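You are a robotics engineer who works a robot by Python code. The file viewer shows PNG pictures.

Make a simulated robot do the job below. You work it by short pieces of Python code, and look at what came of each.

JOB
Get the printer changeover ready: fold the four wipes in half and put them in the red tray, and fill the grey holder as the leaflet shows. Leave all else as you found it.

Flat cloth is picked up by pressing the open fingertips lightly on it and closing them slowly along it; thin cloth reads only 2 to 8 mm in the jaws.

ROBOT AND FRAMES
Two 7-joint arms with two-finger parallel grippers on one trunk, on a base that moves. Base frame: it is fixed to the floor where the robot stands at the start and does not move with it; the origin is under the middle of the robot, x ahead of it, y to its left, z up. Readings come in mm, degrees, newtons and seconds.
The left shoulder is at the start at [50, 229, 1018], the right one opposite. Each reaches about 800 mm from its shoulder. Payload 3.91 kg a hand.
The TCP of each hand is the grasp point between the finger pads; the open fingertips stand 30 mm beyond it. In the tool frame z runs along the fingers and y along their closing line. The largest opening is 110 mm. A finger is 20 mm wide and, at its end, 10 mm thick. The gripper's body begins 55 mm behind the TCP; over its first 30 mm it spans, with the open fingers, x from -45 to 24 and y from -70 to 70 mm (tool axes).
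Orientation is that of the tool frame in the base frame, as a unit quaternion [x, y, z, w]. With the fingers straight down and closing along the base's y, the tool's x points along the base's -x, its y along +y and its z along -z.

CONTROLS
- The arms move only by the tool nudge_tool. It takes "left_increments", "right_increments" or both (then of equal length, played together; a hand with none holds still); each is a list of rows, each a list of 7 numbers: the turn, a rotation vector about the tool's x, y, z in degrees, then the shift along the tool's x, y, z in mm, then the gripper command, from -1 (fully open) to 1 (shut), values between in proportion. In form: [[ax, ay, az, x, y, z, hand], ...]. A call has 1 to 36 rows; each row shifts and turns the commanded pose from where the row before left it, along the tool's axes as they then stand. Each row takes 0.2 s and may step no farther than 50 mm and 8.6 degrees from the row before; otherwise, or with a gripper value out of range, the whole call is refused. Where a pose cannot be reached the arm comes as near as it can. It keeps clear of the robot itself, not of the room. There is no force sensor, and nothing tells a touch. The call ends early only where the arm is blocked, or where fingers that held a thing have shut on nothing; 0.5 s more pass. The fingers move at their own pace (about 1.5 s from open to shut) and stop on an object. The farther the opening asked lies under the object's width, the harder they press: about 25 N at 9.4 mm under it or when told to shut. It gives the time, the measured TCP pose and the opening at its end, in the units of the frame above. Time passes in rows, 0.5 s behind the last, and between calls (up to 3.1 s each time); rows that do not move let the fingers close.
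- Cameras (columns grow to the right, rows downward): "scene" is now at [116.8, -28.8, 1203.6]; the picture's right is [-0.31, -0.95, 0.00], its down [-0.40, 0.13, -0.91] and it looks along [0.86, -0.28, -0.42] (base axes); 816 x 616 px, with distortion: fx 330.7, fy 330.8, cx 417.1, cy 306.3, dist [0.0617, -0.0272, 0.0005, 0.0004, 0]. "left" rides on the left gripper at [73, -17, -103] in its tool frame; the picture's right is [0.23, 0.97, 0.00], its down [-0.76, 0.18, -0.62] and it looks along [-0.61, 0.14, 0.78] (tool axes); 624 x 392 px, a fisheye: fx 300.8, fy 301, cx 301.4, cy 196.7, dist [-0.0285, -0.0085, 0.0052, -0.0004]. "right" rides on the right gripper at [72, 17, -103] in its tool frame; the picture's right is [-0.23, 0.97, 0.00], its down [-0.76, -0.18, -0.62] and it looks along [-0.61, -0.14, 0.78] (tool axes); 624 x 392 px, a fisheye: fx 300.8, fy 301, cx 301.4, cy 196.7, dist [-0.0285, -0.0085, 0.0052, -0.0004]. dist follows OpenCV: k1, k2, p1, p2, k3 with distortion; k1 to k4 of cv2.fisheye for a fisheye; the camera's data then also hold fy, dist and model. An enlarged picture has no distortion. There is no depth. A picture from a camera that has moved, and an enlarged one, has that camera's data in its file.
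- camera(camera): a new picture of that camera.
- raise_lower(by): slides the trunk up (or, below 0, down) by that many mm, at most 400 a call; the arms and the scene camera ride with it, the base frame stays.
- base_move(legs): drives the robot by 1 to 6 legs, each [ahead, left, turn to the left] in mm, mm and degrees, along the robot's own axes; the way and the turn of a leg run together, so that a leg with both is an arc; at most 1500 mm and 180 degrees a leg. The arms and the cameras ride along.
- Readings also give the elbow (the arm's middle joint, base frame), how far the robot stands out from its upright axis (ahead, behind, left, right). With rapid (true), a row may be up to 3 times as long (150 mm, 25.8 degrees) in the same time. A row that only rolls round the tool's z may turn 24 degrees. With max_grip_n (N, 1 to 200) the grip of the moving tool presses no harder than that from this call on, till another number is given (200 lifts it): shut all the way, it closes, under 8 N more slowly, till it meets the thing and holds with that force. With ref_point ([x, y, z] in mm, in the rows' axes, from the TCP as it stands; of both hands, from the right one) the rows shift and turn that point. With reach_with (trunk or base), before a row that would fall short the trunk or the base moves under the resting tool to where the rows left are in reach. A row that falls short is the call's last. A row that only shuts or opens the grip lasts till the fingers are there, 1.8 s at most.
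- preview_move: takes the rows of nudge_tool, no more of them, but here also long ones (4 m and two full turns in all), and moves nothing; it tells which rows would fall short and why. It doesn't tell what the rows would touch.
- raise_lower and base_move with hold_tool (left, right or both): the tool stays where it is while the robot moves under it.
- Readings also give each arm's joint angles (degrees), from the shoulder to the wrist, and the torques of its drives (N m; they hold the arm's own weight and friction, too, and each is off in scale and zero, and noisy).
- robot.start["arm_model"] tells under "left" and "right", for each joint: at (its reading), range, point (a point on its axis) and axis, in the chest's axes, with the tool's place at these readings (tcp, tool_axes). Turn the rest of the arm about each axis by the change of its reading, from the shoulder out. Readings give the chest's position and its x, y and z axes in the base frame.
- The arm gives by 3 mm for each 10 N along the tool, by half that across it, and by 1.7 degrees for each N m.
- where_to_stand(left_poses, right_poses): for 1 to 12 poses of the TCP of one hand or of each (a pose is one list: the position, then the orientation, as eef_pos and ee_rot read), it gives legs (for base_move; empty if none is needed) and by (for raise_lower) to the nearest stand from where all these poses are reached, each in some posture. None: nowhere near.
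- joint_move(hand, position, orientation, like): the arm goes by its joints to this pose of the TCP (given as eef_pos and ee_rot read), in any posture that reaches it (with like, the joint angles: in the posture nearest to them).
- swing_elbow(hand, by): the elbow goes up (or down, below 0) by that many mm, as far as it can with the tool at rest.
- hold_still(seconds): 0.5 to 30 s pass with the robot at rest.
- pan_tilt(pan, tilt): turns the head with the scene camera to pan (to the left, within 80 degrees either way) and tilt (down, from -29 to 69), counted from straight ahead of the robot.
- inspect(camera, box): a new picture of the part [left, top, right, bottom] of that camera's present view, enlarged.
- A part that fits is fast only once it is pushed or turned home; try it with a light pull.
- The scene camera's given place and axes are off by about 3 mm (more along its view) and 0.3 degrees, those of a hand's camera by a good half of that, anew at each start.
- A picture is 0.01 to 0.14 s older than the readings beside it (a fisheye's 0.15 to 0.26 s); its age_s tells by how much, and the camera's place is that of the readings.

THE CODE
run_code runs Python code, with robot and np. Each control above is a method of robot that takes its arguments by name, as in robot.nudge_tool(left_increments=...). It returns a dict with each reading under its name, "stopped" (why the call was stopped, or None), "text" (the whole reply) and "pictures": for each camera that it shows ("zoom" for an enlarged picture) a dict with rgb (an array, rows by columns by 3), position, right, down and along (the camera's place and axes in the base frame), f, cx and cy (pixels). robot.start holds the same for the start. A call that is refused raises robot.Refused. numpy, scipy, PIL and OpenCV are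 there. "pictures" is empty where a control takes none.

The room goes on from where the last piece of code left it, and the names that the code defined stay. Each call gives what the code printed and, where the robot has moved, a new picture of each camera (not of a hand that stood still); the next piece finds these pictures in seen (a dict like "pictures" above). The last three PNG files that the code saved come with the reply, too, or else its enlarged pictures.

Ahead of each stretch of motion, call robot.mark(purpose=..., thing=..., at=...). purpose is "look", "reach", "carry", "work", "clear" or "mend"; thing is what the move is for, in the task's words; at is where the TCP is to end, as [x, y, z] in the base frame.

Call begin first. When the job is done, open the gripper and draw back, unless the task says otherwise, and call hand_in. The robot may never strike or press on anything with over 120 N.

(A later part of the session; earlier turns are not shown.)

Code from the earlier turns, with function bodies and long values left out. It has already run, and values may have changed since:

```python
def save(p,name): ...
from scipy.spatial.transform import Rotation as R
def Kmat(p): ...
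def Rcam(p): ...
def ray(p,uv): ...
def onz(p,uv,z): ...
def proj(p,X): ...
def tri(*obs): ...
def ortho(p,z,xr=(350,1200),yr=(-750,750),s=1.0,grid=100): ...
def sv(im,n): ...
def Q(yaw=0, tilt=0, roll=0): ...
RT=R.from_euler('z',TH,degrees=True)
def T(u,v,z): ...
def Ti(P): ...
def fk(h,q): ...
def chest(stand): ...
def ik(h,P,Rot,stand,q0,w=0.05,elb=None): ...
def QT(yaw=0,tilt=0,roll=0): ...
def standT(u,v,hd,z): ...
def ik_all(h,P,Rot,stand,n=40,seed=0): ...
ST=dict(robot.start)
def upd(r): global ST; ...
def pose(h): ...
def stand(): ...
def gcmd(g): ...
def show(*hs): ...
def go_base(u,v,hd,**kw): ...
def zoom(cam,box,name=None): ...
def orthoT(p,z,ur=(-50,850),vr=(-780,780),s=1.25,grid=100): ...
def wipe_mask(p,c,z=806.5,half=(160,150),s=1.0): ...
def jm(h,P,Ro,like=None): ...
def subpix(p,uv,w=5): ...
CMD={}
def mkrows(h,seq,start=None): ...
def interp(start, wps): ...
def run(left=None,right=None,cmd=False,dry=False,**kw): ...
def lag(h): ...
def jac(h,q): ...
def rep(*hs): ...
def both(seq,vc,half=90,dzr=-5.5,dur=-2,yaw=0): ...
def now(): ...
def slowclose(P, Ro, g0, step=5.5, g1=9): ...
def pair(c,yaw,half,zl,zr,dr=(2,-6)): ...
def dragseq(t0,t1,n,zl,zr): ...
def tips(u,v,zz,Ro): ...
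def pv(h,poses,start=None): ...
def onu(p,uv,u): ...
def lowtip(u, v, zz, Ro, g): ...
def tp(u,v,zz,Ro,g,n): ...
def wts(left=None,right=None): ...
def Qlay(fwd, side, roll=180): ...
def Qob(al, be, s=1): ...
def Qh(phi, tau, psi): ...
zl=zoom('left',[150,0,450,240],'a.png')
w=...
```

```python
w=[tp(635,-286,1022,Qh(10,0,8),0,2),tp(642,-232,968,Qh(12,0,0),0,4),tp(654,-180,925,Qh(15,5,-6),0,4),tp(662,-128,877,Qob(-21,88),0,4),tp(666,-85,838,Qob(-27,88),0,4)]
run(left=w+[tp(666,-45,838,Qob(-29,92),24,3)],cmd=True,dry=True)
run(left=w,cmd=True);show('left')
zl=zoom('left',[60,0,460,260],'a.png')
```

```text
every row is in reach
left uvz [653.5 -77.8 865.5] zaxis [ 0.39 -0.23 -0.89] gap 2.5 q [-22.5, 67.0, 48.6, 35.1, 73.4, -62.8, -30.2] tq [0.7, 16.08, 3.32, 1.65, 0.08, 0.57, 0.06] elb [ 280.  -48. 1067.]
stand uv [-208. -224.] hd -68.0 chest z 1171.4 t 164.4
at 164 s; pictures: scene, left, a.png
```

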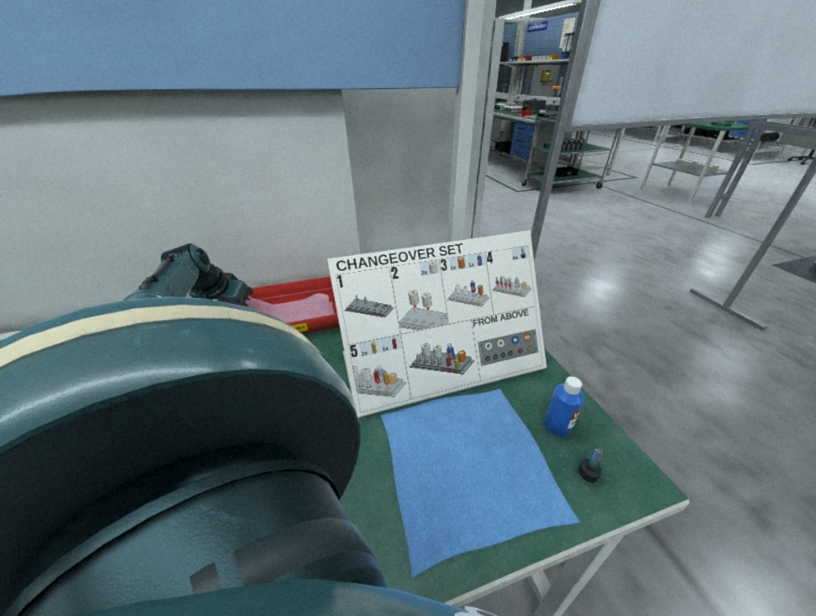

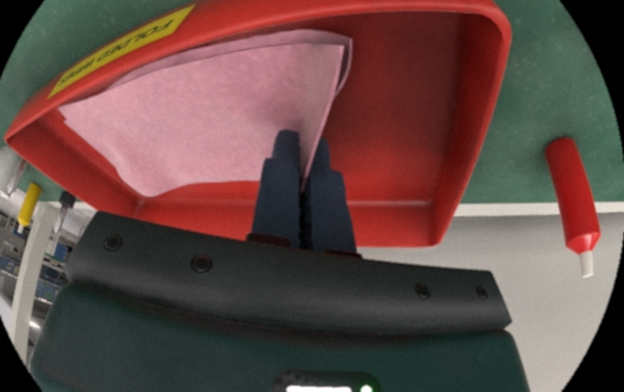

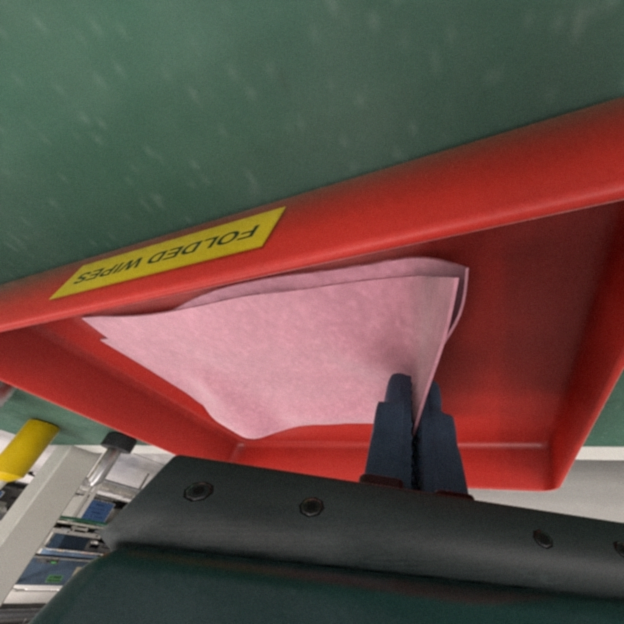

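```python
robot.mark(purpose='clear',thing='folded pink wipe',at=T(590,-120,1030).tolist())
Re=Qob(-29,92)
run(left=[tp(666,-72,836,Qob(-28,89),22,3),tp(666,-42,838,Re,24,3),tp(655,-36,895,Re,30,3),tp(600,-130,1010,Qh(6,0,0),70,7)],cmd=True);show('left')
zl=zoom('left',[130,0,480,260],'a.png')
sv(orthoT(zl,809,(570,800),(-350,20),0.4,50),'b.png')
```

```text
left uvz [ 595.8 -129.8 1040.1] zaxis [ 0.1   0.01 -0.99] gap 69.8 q [-45.1, 80.0, 73.6, 54.7, 64.7, -102.6, 19.7] tq [2.74, 12.5, 4.57, 0.44, -0.17, 0.19, 0.08] elb [ 299.  -49. 1144.]
stand uv [-208. -224.] hd -68.0 chest z 1172.2 t 168.1
at 168 s; pictures: scene, left, a.png, b.png
```

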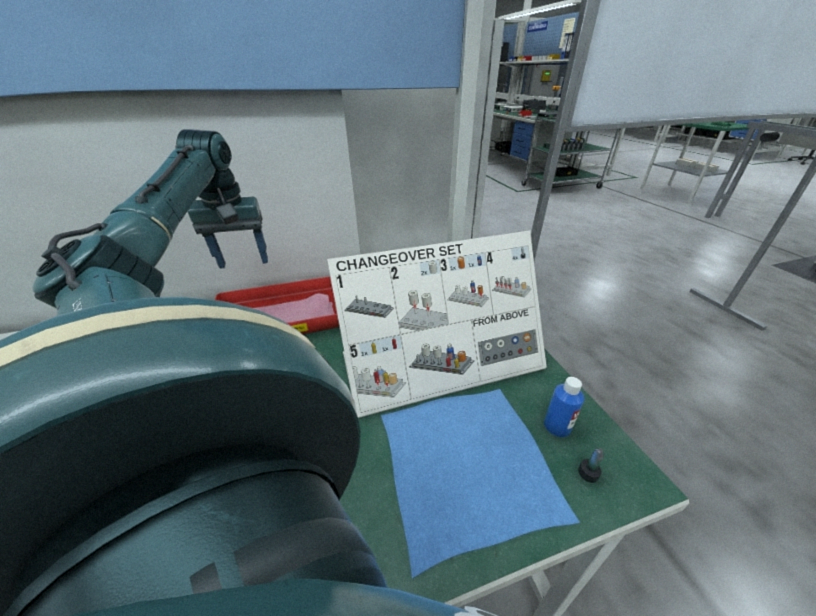

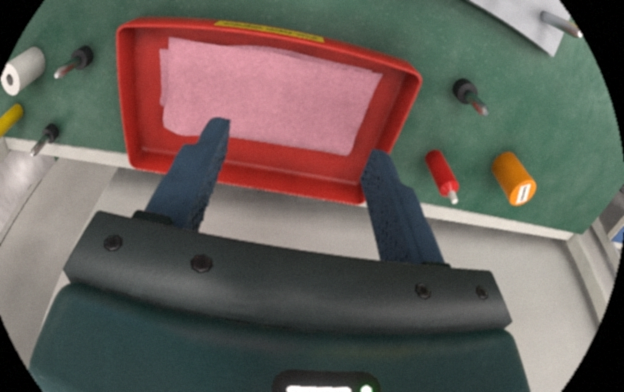

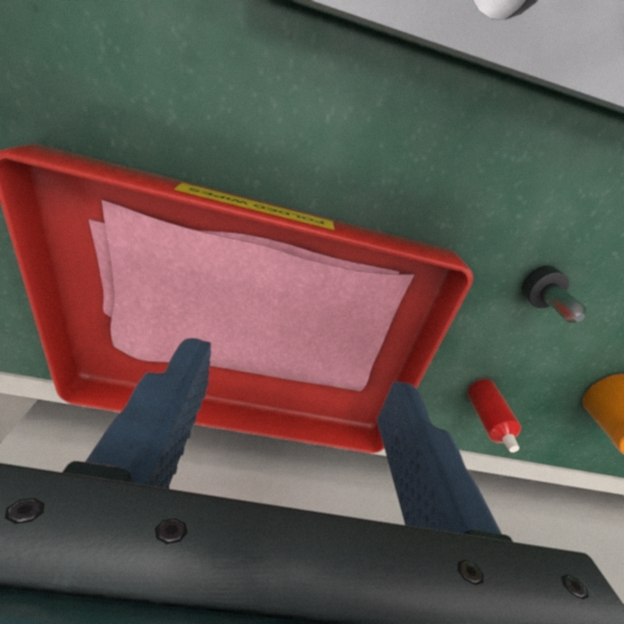

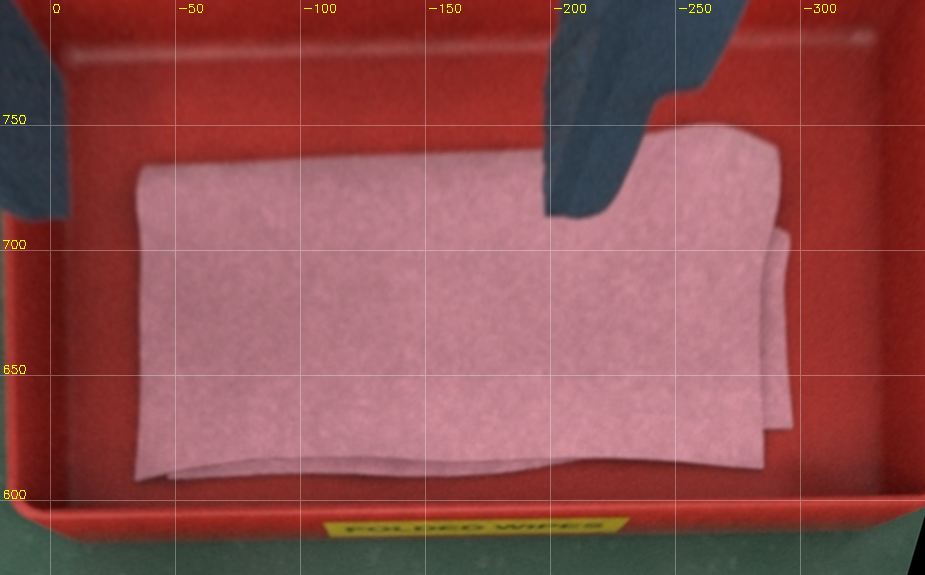

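```python
PF=dict(seen)
robot.mark(purpose='reach',thing='blue wipe',at=T(80,-448,836).tolist())
go_base(-310,-405,0)
upd(robot.pan_tilt(pan=0,tilt=42)); show()
SB=robot.camera(camera='scene')['pictures']['scene']
def wipe_geom(c,p=None):
    p=p or robot.camera(camera='scene')['pictures']['scene']
    cs=proj(p,[T(c[0]+a,c[1]+b,805) for a in (-150,150) for b in (-160,160)])
    Z=zoom('scene',np.r_[np.maximum(cs.min(0),0),np.minimum(cs.max(0),[815,615])])
    U,V=wipe_mask(Z,c,half=(139,146)); P=np.c_[U,V]; cen=P.mean(0)
    cor=np.array([P[np.argmax(P@np.array(d))] for d in [(1,1),(1,-1),(-1,-1),(-1,1)]])
    e=(cor[0]-cor[3])+(cor[1]-cor[2]); f=(cor[0]-cor[1])+(cor[3]-cor[2])
    yaw=(np.degrees(np.arctan2(e[1],e[0]))+np.degrees(np.arctan2(-f[0],f[1])))/2
    return cen,yaw,cor,len(U),Z
cen,yaw,cor,n,Z=wipe_geom((158,-454),SB); print(cen,yaw,cor,n)
```

```text
left uvz [ -90.6  379.3 1040. ] zaxis [ 0.04  0.1  -0.99] gap 69.8 q [-45.1, 80.0, 73.6, 54.6, 64.7, -102.5, 19.5] tq [2.74, 12.46, 4.55, 0.27, -0.14, 0.21, 0.0] elb [-278.  137. 1144.]
right uvz [ -26.7 -733.6 1000.3] zaxis [ 0.17  0.06 -0.98] gap 40.9 q [61.5, 99.0, -59.4, 142.7, 90.0, -79.0, -64.6] tq [4.08, 3.6, 4.35, -0.1, -0.03, 0.13, -0.01] elb [-288. -940. 1196.]
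stand uv [-311. -401.] hd -0.4 chest z 1172.1 t 173.1
[ 158.66 -453.77] -3.1144002605701786 [[ 286. -335.]
 [ 273. -582.]
 [  25. -567.]
 [  36. -320.]] 61749
at 173 s; pictures: scene, right, left, 371_zoom.png
```

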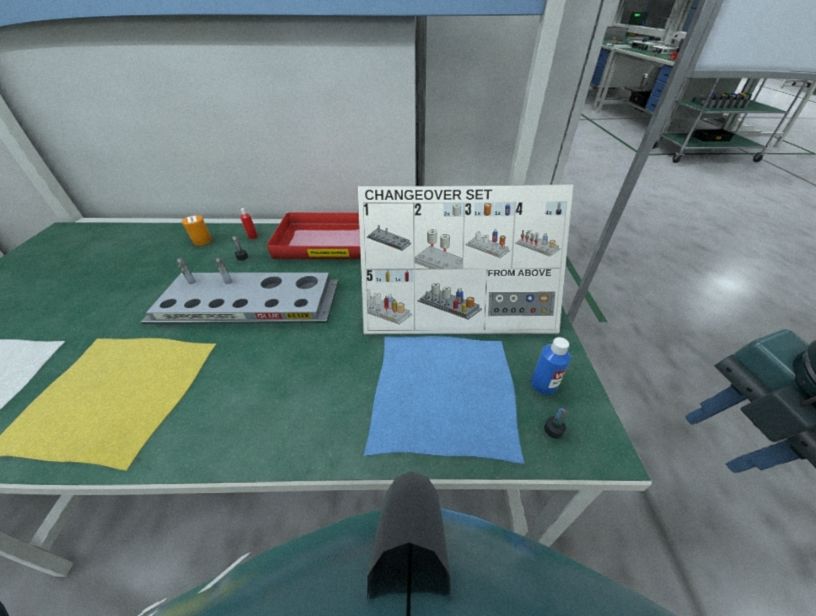

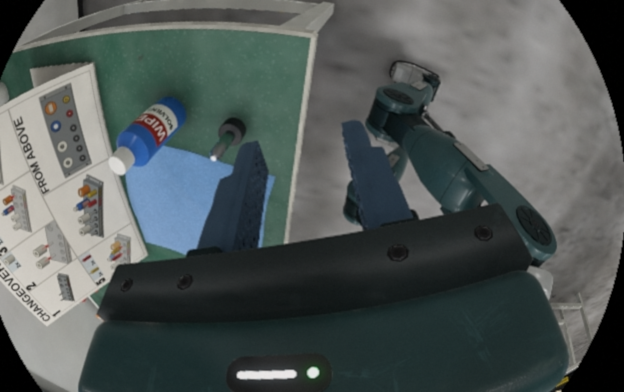

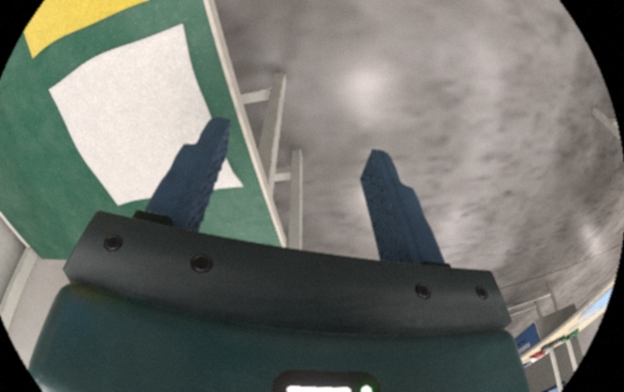

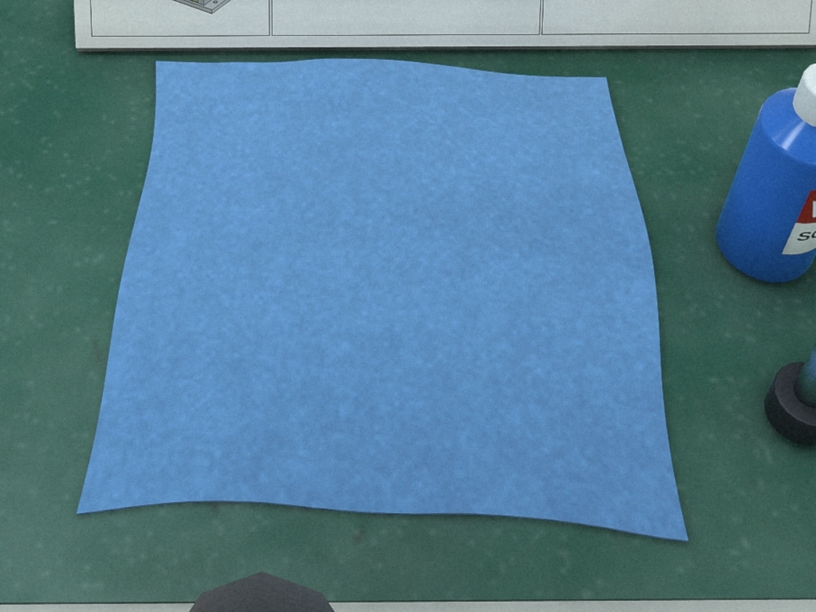

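```python
def QN(yaw=0,side=0): return RT*R.from_euler('z',yaw,degrees=True)*R.from_euler('x',side,degrees=True)*R.from_euler('y',180,degrees=True)   # near hand; side>0: fingers toward +v
def QF(yaw=0,side=0): return QN(yaw,side)*R.from_euler('z',180,degrees=True)
yw=-3.3
wl=[(T(60,-120,1010),QN(40),50,13),(T(80,-448,905),QN(yw),40,10)]
wr=[(T(130,-600,1020),QT(60,5,-90),40,13),(T(215,-490,985),QF(yw-8),40,6),(T(236,-457.5,900),QF(yw),40,4)]
run(left=wl,right=wr,dry=True)
```

```text
left hand would fall short: row 19, 20, 21, 22, 23 (row 19: joint 1, 2 at its end (1 is at the shoulder); short by 36.0 mm and 4.0 degrees; another posture of the arm reaches the last pose; with reach_with the robot looks for a place from which the rows are in reach)
at 173 s; pictures: scene
```

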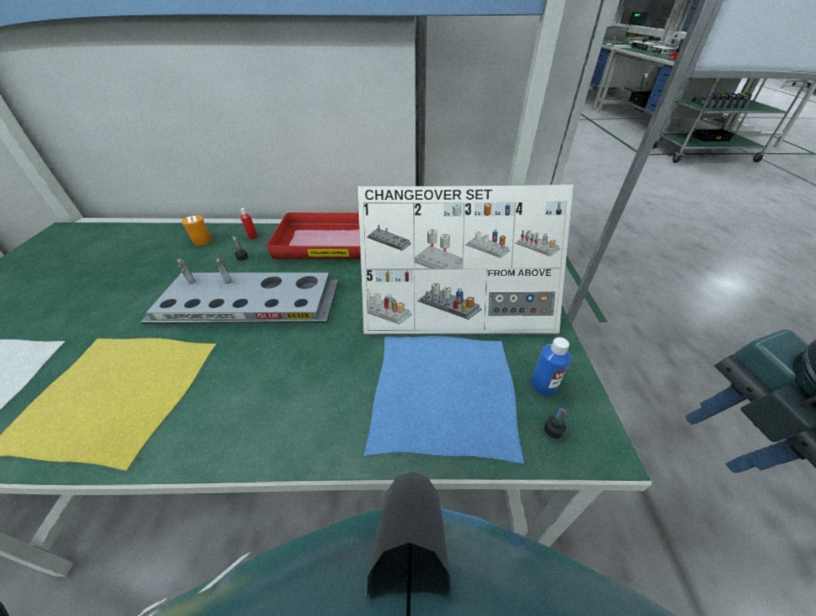

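```python
def sweep(h,P,Ro,like,n=8,st=None):
    st=st or stand(); q,e,_=ik(h,P,Ro,st,like); q0=np.array(ST[h+'_joint angles']); c,Rc=chest(st)
    print('q',q.round(0),'err',round(e,1))
    for t in np.linspace(0,1,n+1):
        p,A,pts=fk(h,q0+(q-q0)*t); print('  tcp',Ti(Rc.apply(p)+c).round(0),'z',RT.inv().apply(Rc.apply(A[:,2])).round(2),'elb',Ti(Rc.apply(pts[3])+c).round(0))
    return q
q=sweep('left',T(80,-448,905),QN(yw),[58,15,-70,100,58,-100,70])
```

```text
q [  60.    5.  -71.   94.   60. -106.   77.] err 0.0
  tcp [ -92.  380. 1040.] z [ 0.03  0.1  -0.99] elb [-278.  137. 1143.]
  tcp [-109.  345.  944.] z [-0.04 -0.04 -1.  ] elb [-294.  126. 1092.]
  tcp [-87. 274. 849.] z [-0.11 -0.19 -0.98] elb [-288.  106. 1036.]
  tcp [-32. 167. 777.] z [-0.17 -0.32 -0.93] elb [-258.   76.  985.]
  tcp [ 38.  35. 747.] z [-0.23 -0.39 -0.89] elb [-209.   38.  949.]
  tcp [  98. -111.  761.] z [-0.27 -0.38 -0.88] elb [-149.   -8.  933.]
  tcp [ 127. -251.  808.] z [-0.27 -0.3  -0.91] elb [-86. -58. 941.]
  tcp [ 118. -368.  863.] z [-0.19 -0.16 -0.97] elb [ -29. -111.  973.]
  tcp [  80. -448.  905.] z [ 0. -0. -1.] elb [  12. -164. 1022.]
at 173 s; pictures: none, as the robot has not moved
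```

```python
try:
    jm('left',T(80,-430,975),QN(yw),[70,10,-75,97,65,-104,77]); show('left')
    wl=[(T(80,-445,930),QN(yw),40,10),(T(80,-448,880),QN(yw),40,6)]
    wr=[(T(130,-600,1015),QT(60,5,-90),40,7),(T(215,-490,975),QF(yw-8),40,5),(T(236,-457.5,878),QF(yw),40,4)]
    run(left=wl,right=wr); show()
except robot.Refused as e: print('refused',e)
```

```text
left uvz [  80.4 -430.   975.2] zaxis [ 0.  0. -1.] gap 69.8 q [78.5, 10.7, -78.9, 99.3, 79.9, -100.5, 83.6] tq [13.21, 0.03, 6.7, -0.73, -0.04, 0.19, -0.02] elb [  44. -136. 1114.]
stand uv [-311. -401.] hd -0.4 chest z 1171.9 t 178.4
left uvz [  79.4 -448.1  880.2] zaxis [-0. -0. -1.] gap 40.0 q [69.8, 8.0, -86.1, 93.2, 70.3, -91.9, 81.2] tq [13.01, -1.77, 6.08, 0.24, -0.09, 0.22, 0.02] elb [  32. -151. 1067.]
right uvz [ 235.2 -456.5  877.4] zaxis [-0.01 -0.01 -1.  ] gap 40.9 q [70.9, 11.3, -76.9, 64.1, 69.2, -90.2, -126.6] tq [16.58, -0.7, 4.97, 2.59, -0.02, 0.06, 0.04] elb [  30. -674. 1076.]
stand uv [-311. -401.] hd -0.4 chest z 1172.1 t 182.0
at 182 s; pictures: scene, right, left
```

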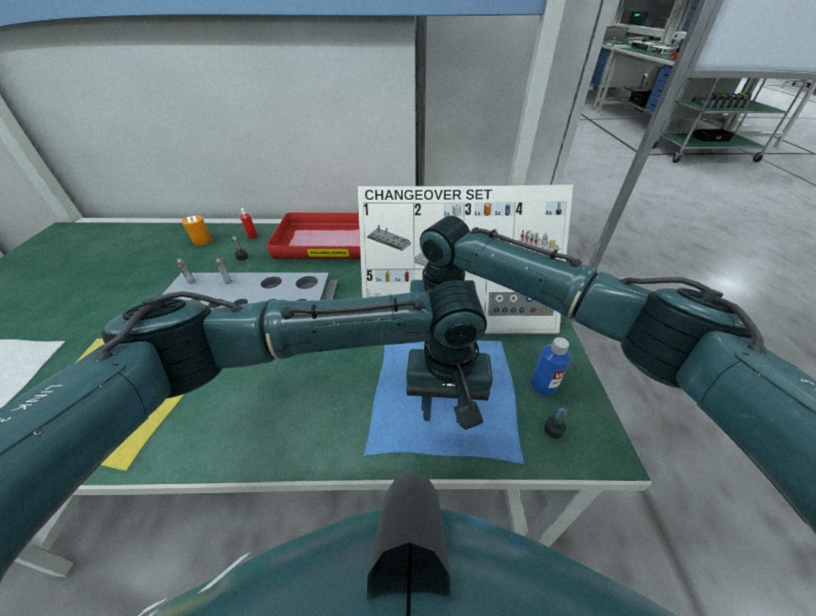

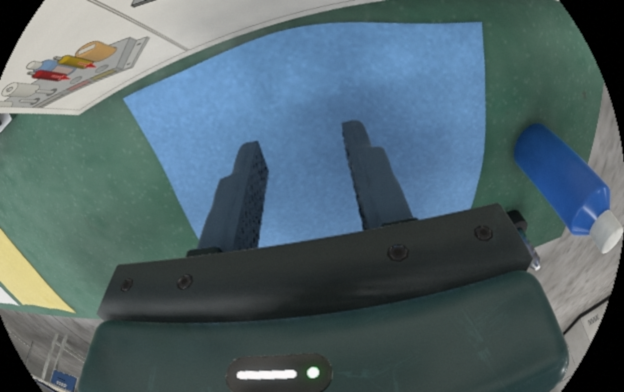

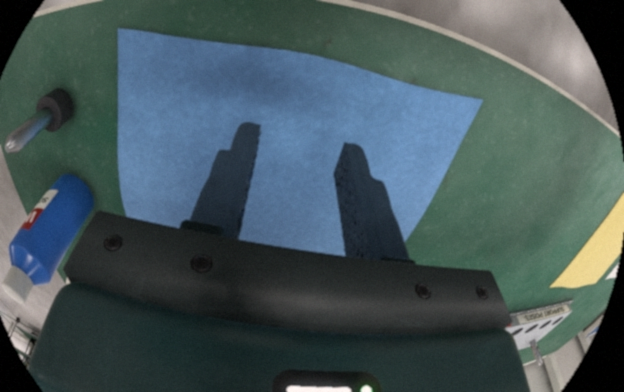

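```python
def corners(h,uvs,L=249.5):
    p=seen[h]; c=[subpix(p,a,4) for a in uvs]
    z0=806.; X=Ti(onz(p,c,z0)); l=np.linalg.norm(X[0]-X[1]); cz=p['position'][2]; z1=cz-(cz-z0)*L/l
    X=Ti(onz(p,c,z1)); print(h,'z',round(z1,1),X[:,:2].round(1).tolist(),'mid',X[:,:2].mean(0).round(1)); return X
corners('left',[(118,28),(483,100)]);corners('right',[(482,22),(123,98)]);
```

```text
left z 806.8 [[28.2, -576.1], [36.7, -326.8]] mid [  32.4 -451.5]
right z 799.6 [[274.0, -589.8], [289.1, -340.7]] mid [ 281.5 -465.3]
at 182 s; pictures: none, as the robot has not moved
```

```python
RN,RF_=QN(-3.2),QF(-3.2)
def press(h,u,v,Ro,g,zc): return [(T(u,v,zc+12),Ro,g,3),(T(u,v,zc+3),Ro,g,2),(T(u,v,zc-2.2),Ro,g,2)]
run(left=press('left',82,-455.8,RN,40,835.6),right=press('right',238,-464.4,RF_,40,830),cmd=True);rep()
```

```text
left uvz [  80.9 -456.5  835.1] lag [-1.1 -0.7  1.7] gap 39.8 tq [11.73, -1.21, 4.85, 0.12, -0.08, 0.27, -0.01]
right uvz [ 237.8 -463.5  830.3] lag [-0.2  0.9  2.5] gap 38.0 tq [14.17, -1.45, 3.25, 1.99, -0.02, 0.09, 0.02]
at 184 s; pictures: scene, right, left
```

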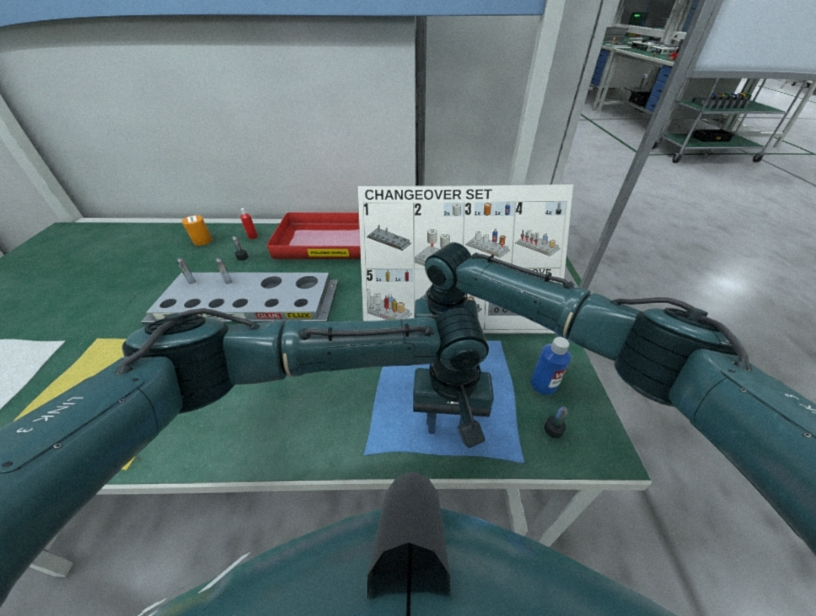

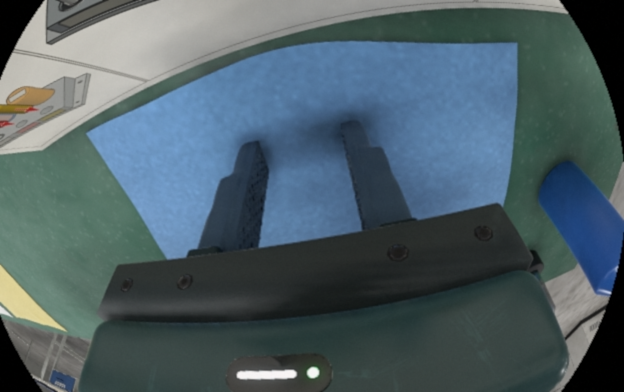

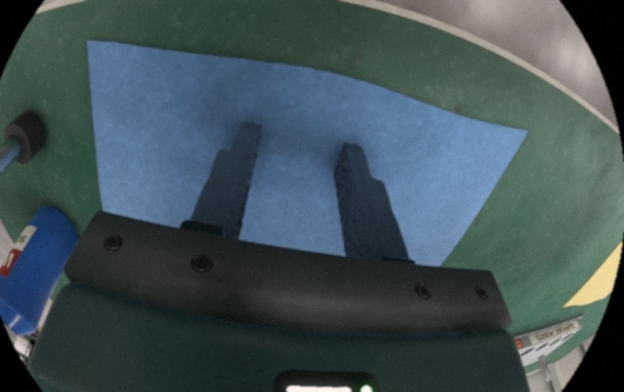

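```python
robot.mark(purpose='work',thing='blue wipe',at=T(20,-440,846).tolist())
def closeat(h,dz=0.):
    P,Ro=CMD[h]; P=P+np.array([0,0,dz]); return [(P,Ro,g,1) for g in (32,24,16,8,0)]
run(left=closeat('left',-0.4),right=closeat('right',0.),cmd=True);rep();now()
zl=zoom('left',[100,20,520,240],'a.png');zr=zoom('right',[90,20,520,240],'b.png')
```

```text
left uvz [  80.3 -457.1  834.9] lag [-1.7 -1.3  1.9] gap 0.0 tq [11.94, -0.88, 4.62, 0.05, -0.11, 0.0, -0.02]
right uvz [ 237.8 -463.4  830.3] lag [-0.2  1.   2.5] gap 2.2 tq [13.9, -1.16, 3.49, 1.96, -0.01, 0.1, -0.01]
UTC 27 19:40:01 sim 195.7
at 196 s; pictures: scene, right, left, a.png, b.png
```

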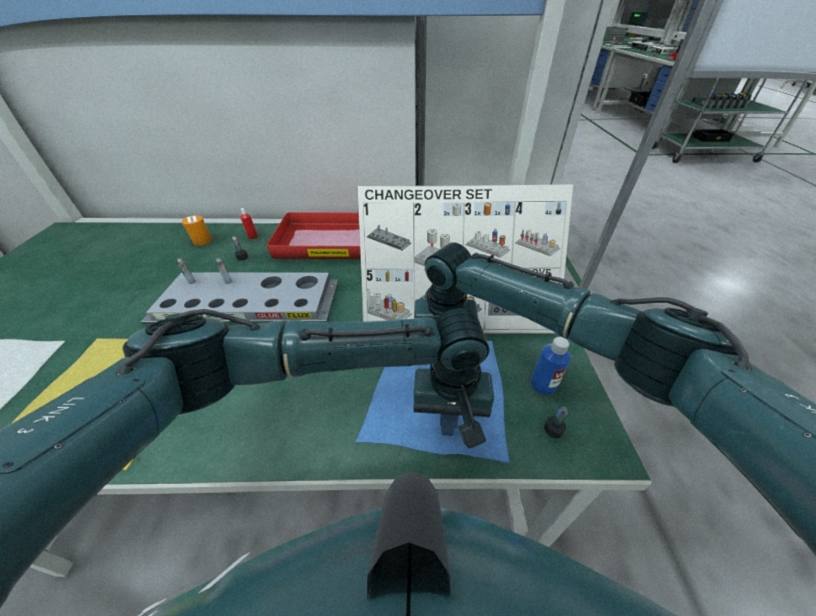

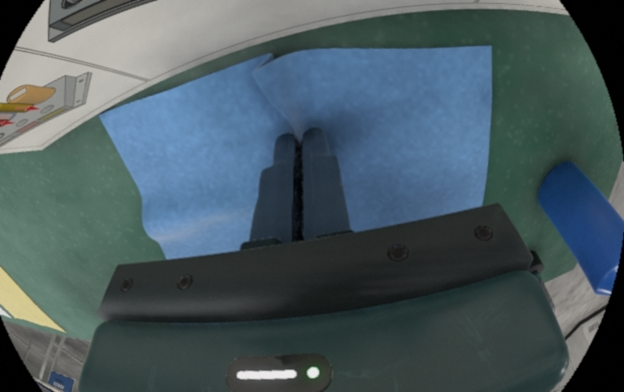

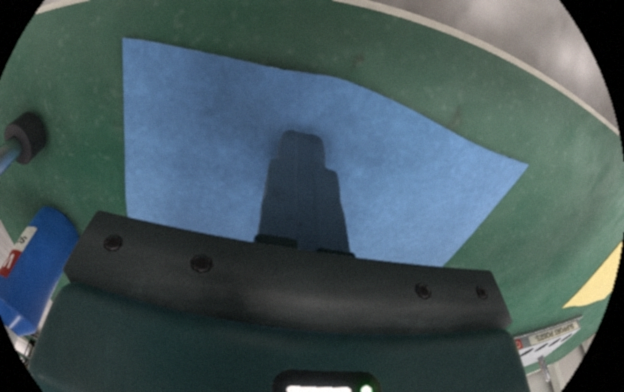

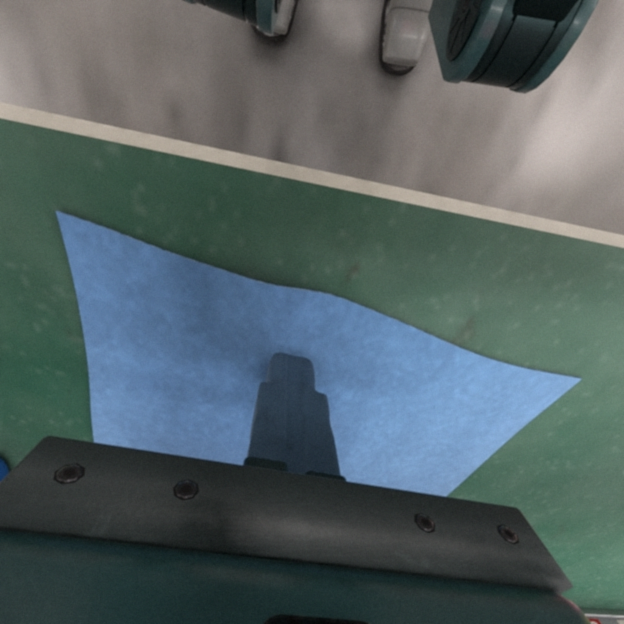

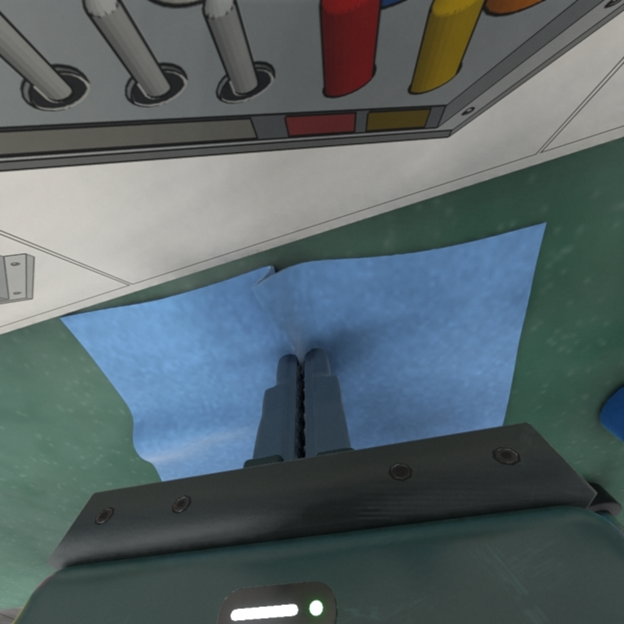

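```python
p=seen['left']; c=[subpix(p,a,4) for a in [(123,38),(528,165)]]; X=Ti(onz(p,c,805.5)); print(X, np.linalg.norm(X[0]-X[1]))
p=seen['right']; c=[subpix(p,a,4) for a in [(492,45),(100,115)]]; X2=Ti(onz(p,c,800.3)); print(X2)
a=orthoT(seen['left'],805.5,(0,170),(-600,-280),0.4,50); b=orthoT(seen['right'],800.3,(170,320),(-600,-280),0.4,50); sv(np.vstack([b,a]),'a.png')
```

```text
[[  28.57 -553.43  805.5 ]
 [  57.43 -309.81  805.5 ]] 245.31697520697017
[[ 273.59 -571.52  800.3 ]
 [ 296.28 -361.9   800.3 ]]
at 196 s; pictures: a.png
```

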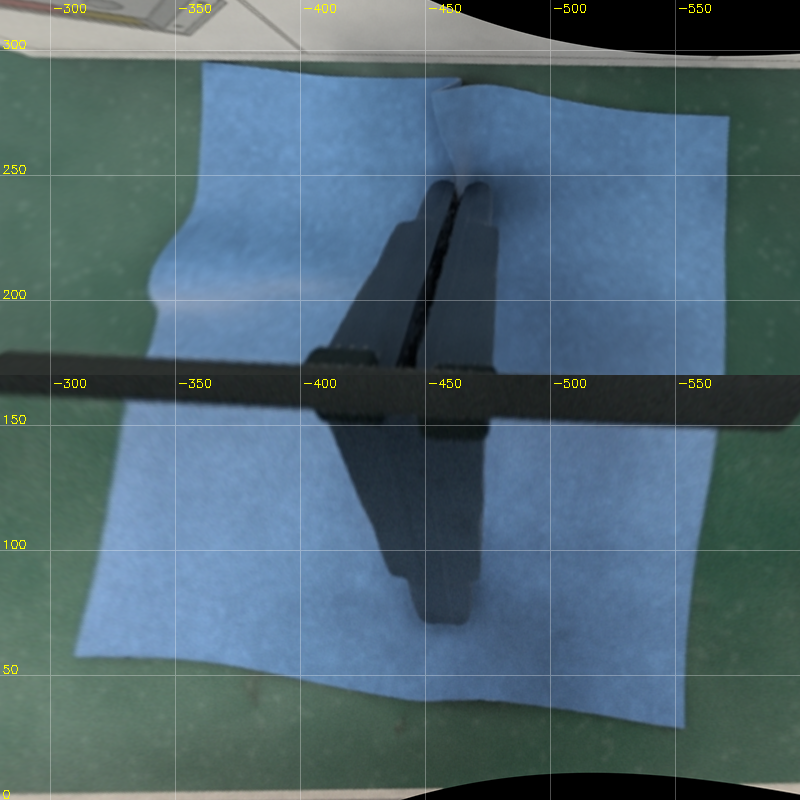

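```python
robot.mark(purpose='mend',thing='blue wipe',at=T(84,-437,832).tolist())
RN2=QN(-6,-0.4)
run(left=[(T(82,-455.8,846),RN,10,2),(T(84,-437,846),RN2,46,4),(T(84,-437,838),RN2,46,2),(T(84,-437,831.6),RN2,46,2)],cmd=True);rep('left')
P=CMD['left'][0]
run(left=[(P,RN2,38,1),(P,RN2,28,1)],cmd=True);rep('left');now()
zl=zoom('left',[100,20,520,240],'a.png')
```

```text
left uvz [  82.6 -437.7  835.1] lag [-1.4 -0.7  3.5] gap 46.1 tq [11.06, -1.19, 4.34, -0.28, -0.08, 0.42, -0.04]
left uvz [  82.8 -438.5  834.9] lag [-1.2 -1.5  3.3] gap 28.4 tq [10.98, -0.43, 4.23, -0.35, -0.1, 0.07, 0.02]
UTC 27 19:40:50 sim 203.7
at 204 s; pictures: scene, left, a.png
```

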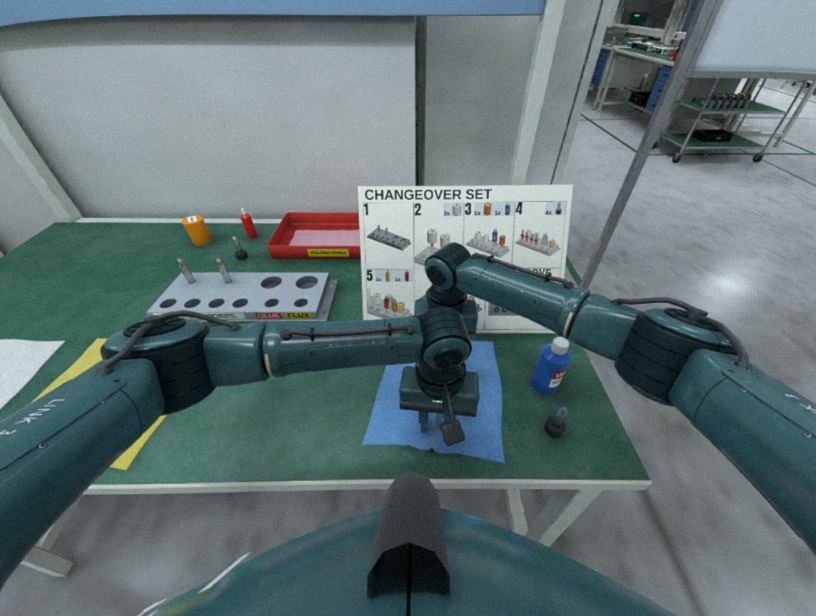

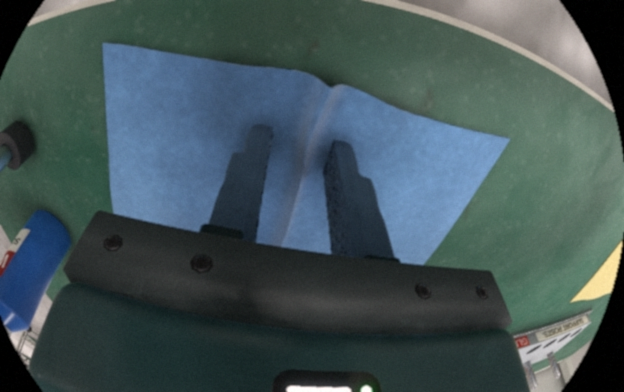

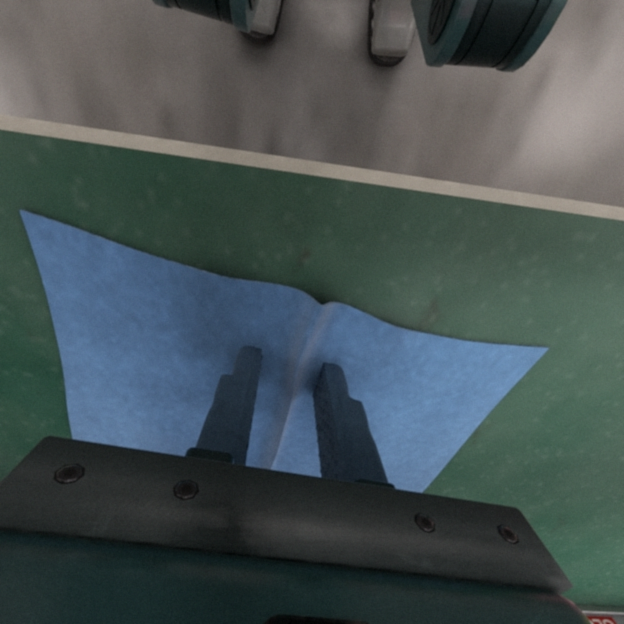

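```python
run(left=[(P,RN2,17,1),(P,RN2,0,1)],cmd=True);rep('left')
robot.mark(purpose='work',thing='blue wipe',at=T(14,-473,845).tolist())
def both2(seq,sep=157,dzr=-5,dvr=0):
    L=[];Rr=[]
    for u,v,zz,sd,g,n in seq:
        L.append((T(u,v,zz),QN(0,sd),g,n)); Rr.append((T(u+sep,v+dvr,zz+dzr),QF(0,sd),g,n))
    return dict(left=L,right=Rr)
if ST['left_finger_gap']>1.5:
    b=both2([(55,-405,925,0,0,5),(16,-330,982,3,0,6)])
    b['left'].insert(0,(T(83,-438,850),RN2,0,2)); b['right'].insert(0,(T(238,-463,845),RF_,0,2))
    run(**b,cmd=True);rep()
    zl=zoom('left',[200,0,420,200],'a.png');zr=zoom('right',[190,0,410,200],'b.png')
```

```text
left uvz [  83.1 -438.2  834.9] lag [-0.9 -1.2  3.3] gap 7.9 tq [10.93, -0.62, 4.32, -0.17, -0.08, 0.4, -0.01]
left uvz [  15.2 -330.3  982.3] lag [-0.8 -0.3  0.3] gap 2.2 tq [11.38, -0.29, 5.69, -1.34, -0.13, 0.08, 0.03]
right uvz [ 172.  -329.4  976.4] lag [-1.   0.6 -0.6] gap 2.2 tq [15.33, -1.35, 5.19, 2.25, 0.02, 0.08, -0.04]
at 213 s; pictures: scene, right, left, a.png, b.png
```

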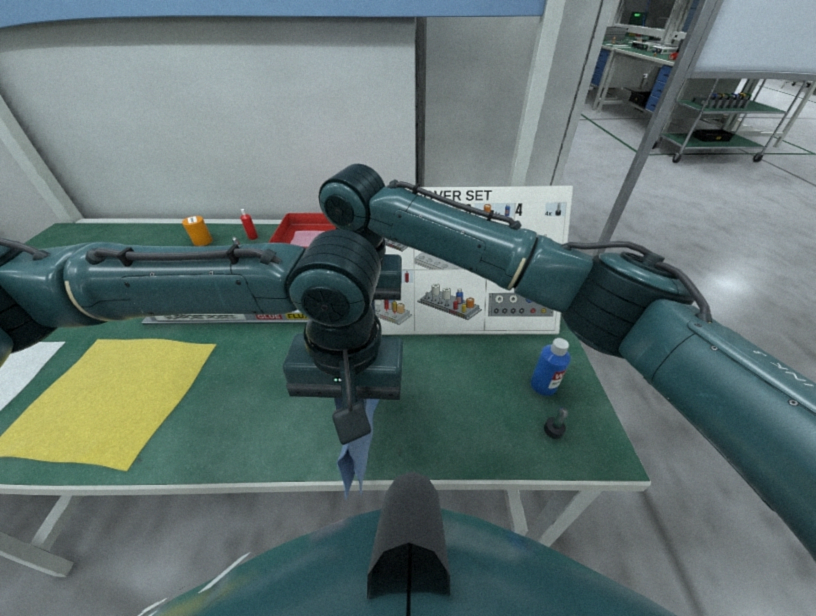

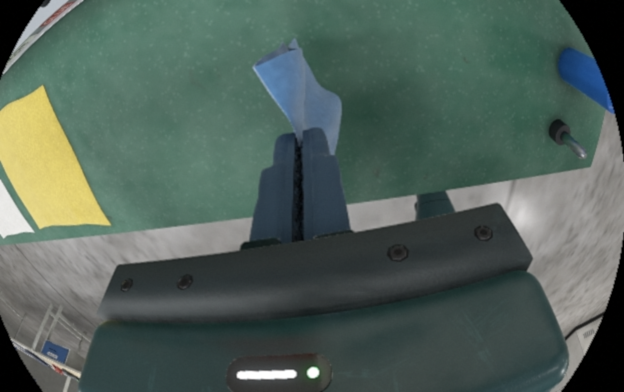

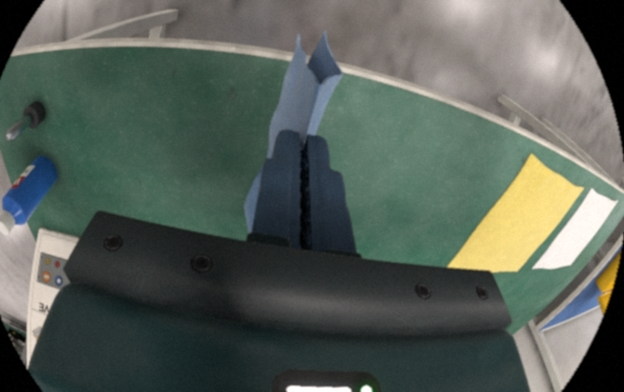

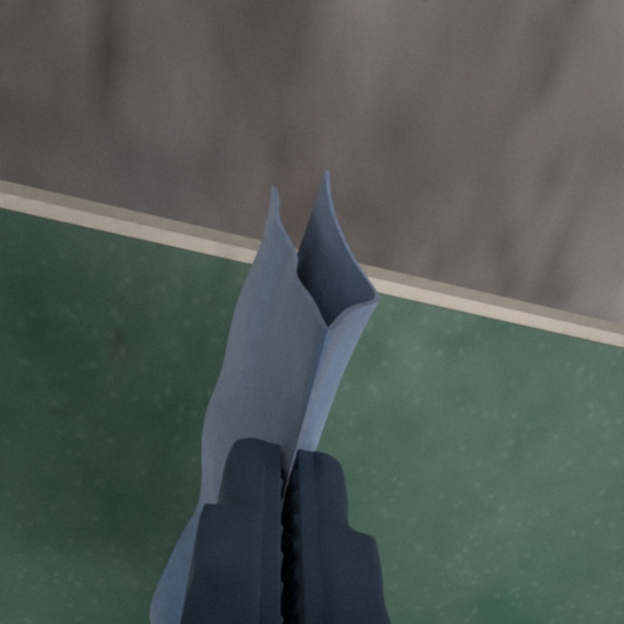

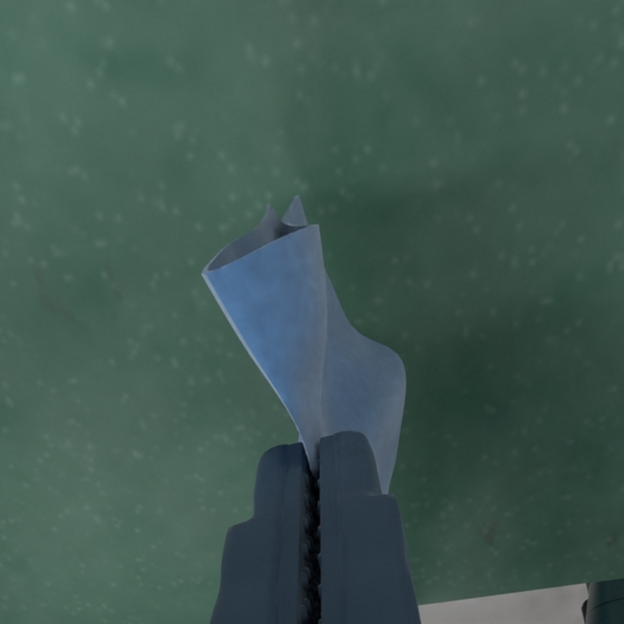

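```python
run(**both2([(16,-330,982,3,0,2)],sep=162),cmd=True);rep()
zl=zoom('left',[200,0,420,240],'a.png');zr=zoom('right',[190,0,410,200],'b.png'); z=zoom('scene',[290,380,430,520],'c.png')
```

```text
left uvz [  15.3 -330.6  982.1] lag [-0.7 -0.6  0.1] gap 2.2 tq [12.28, 0.13, 5.51, -1.27, -0.05, 0.19, 0.01]
right uvz [ 177.3 -329.7  976.9] lag [-0.7  0.3 -0.1] gap 2.2 tq [16.19, -2.11, 5.36, 2.14, 0.01, 0.09, -0.04]
at 216 s; pictures: scene, right, a.png, b.png, c.png
```

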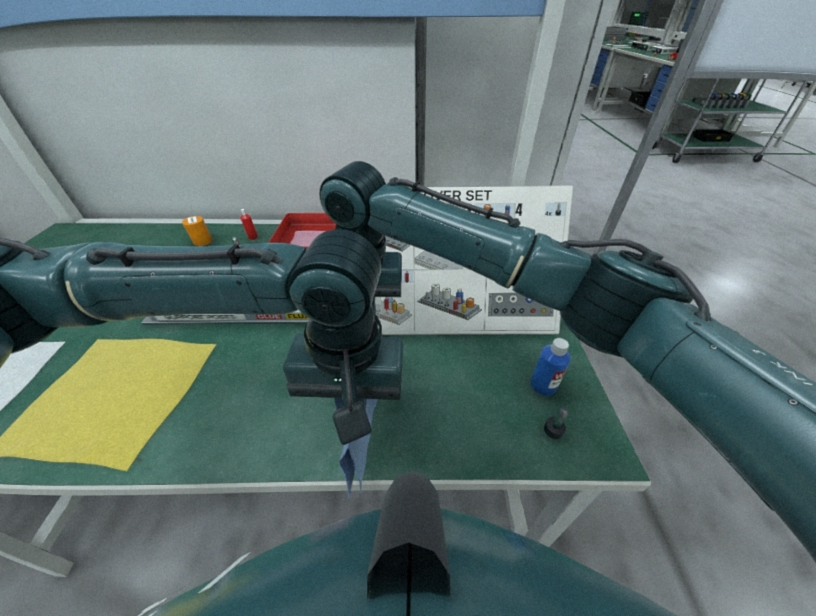

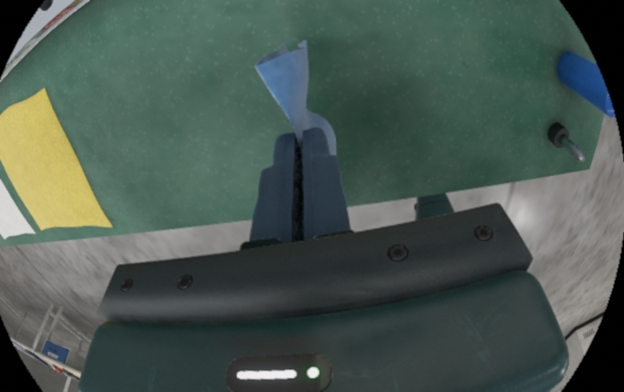

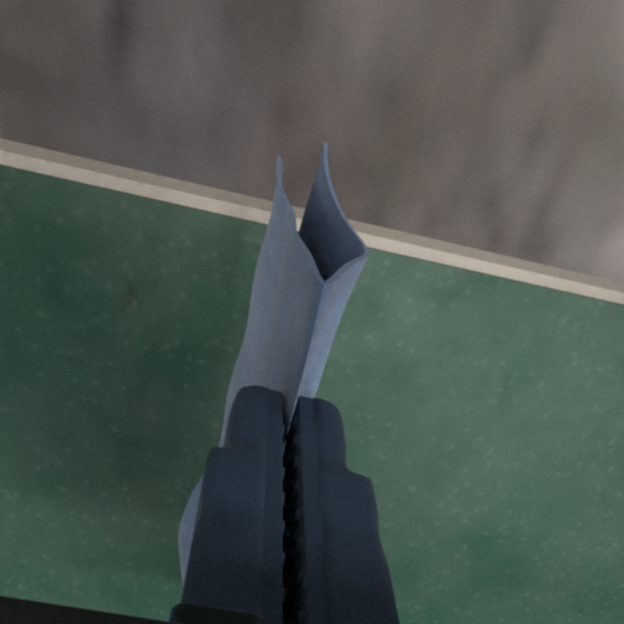

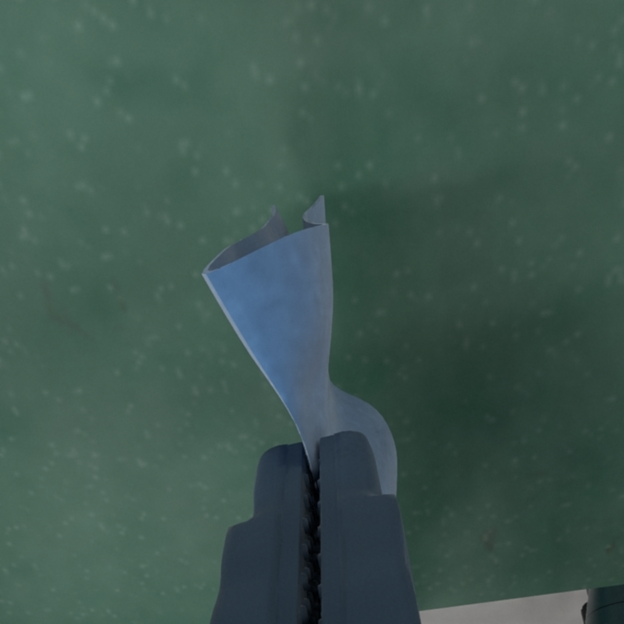

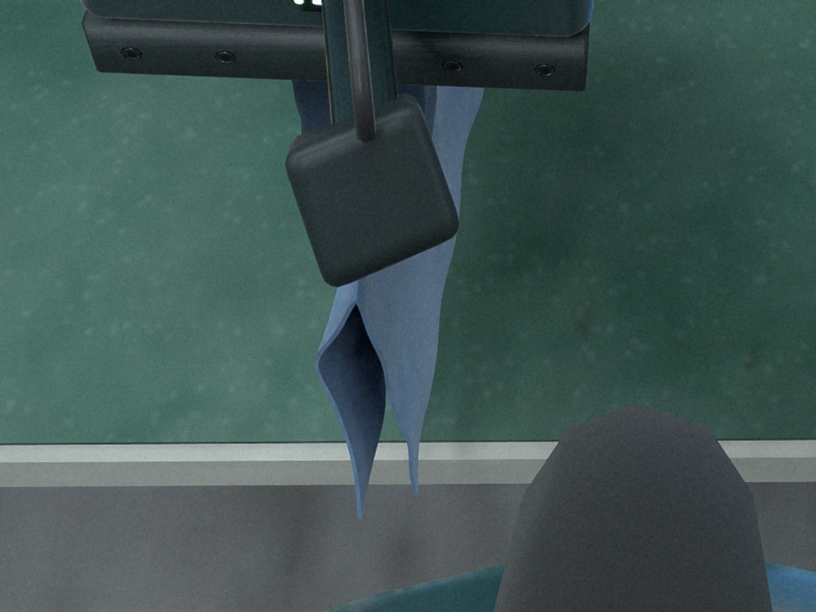

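```python
us=[]
for a,b in [((326,143),(360,518)),((280,156),(417,493))]:
    X,e=tri((zl,a),(z,b));print(Ti(X).round(0),e); us.append(Ti(X)[0])
un=float(np.clip(16+(-29-np.mean(us)),8,26));print(un)
run(**both2([(un,-347,950,10,0,3),(un,-390,915,18,0,4),(un,-440,872,28,0,5),(un,-474,846,36,0,4)],sep=164),cmd=True);rep()
zl=zoom('left',[150,0,500,240],'a.png');zr=zoom('right',[130,0,450,240],'b.png')
```

```text
[ -33. -315.  837.] [4.3, 4.3]
[ -26. -331.  838.] [3.3, 3.3]
16.144088727442327
left uvz [  15.7 -474.2  846.7] lag [-0.5 -0.2  0.7] gap 2.2 tq [11.25, -2.17, 5.35, -1.74, 0.08, -0.28, -0.05]
right uvz [ 179.  -474.2  841.1] lag [-1.1 -0.2  0.1] gap 2.2 tq [14.62, 0.54, 5.38, 3.7, 0.26, 0.43, 0.03]
at 220 s; pictures: scene, right, left, a.png, b.png
```

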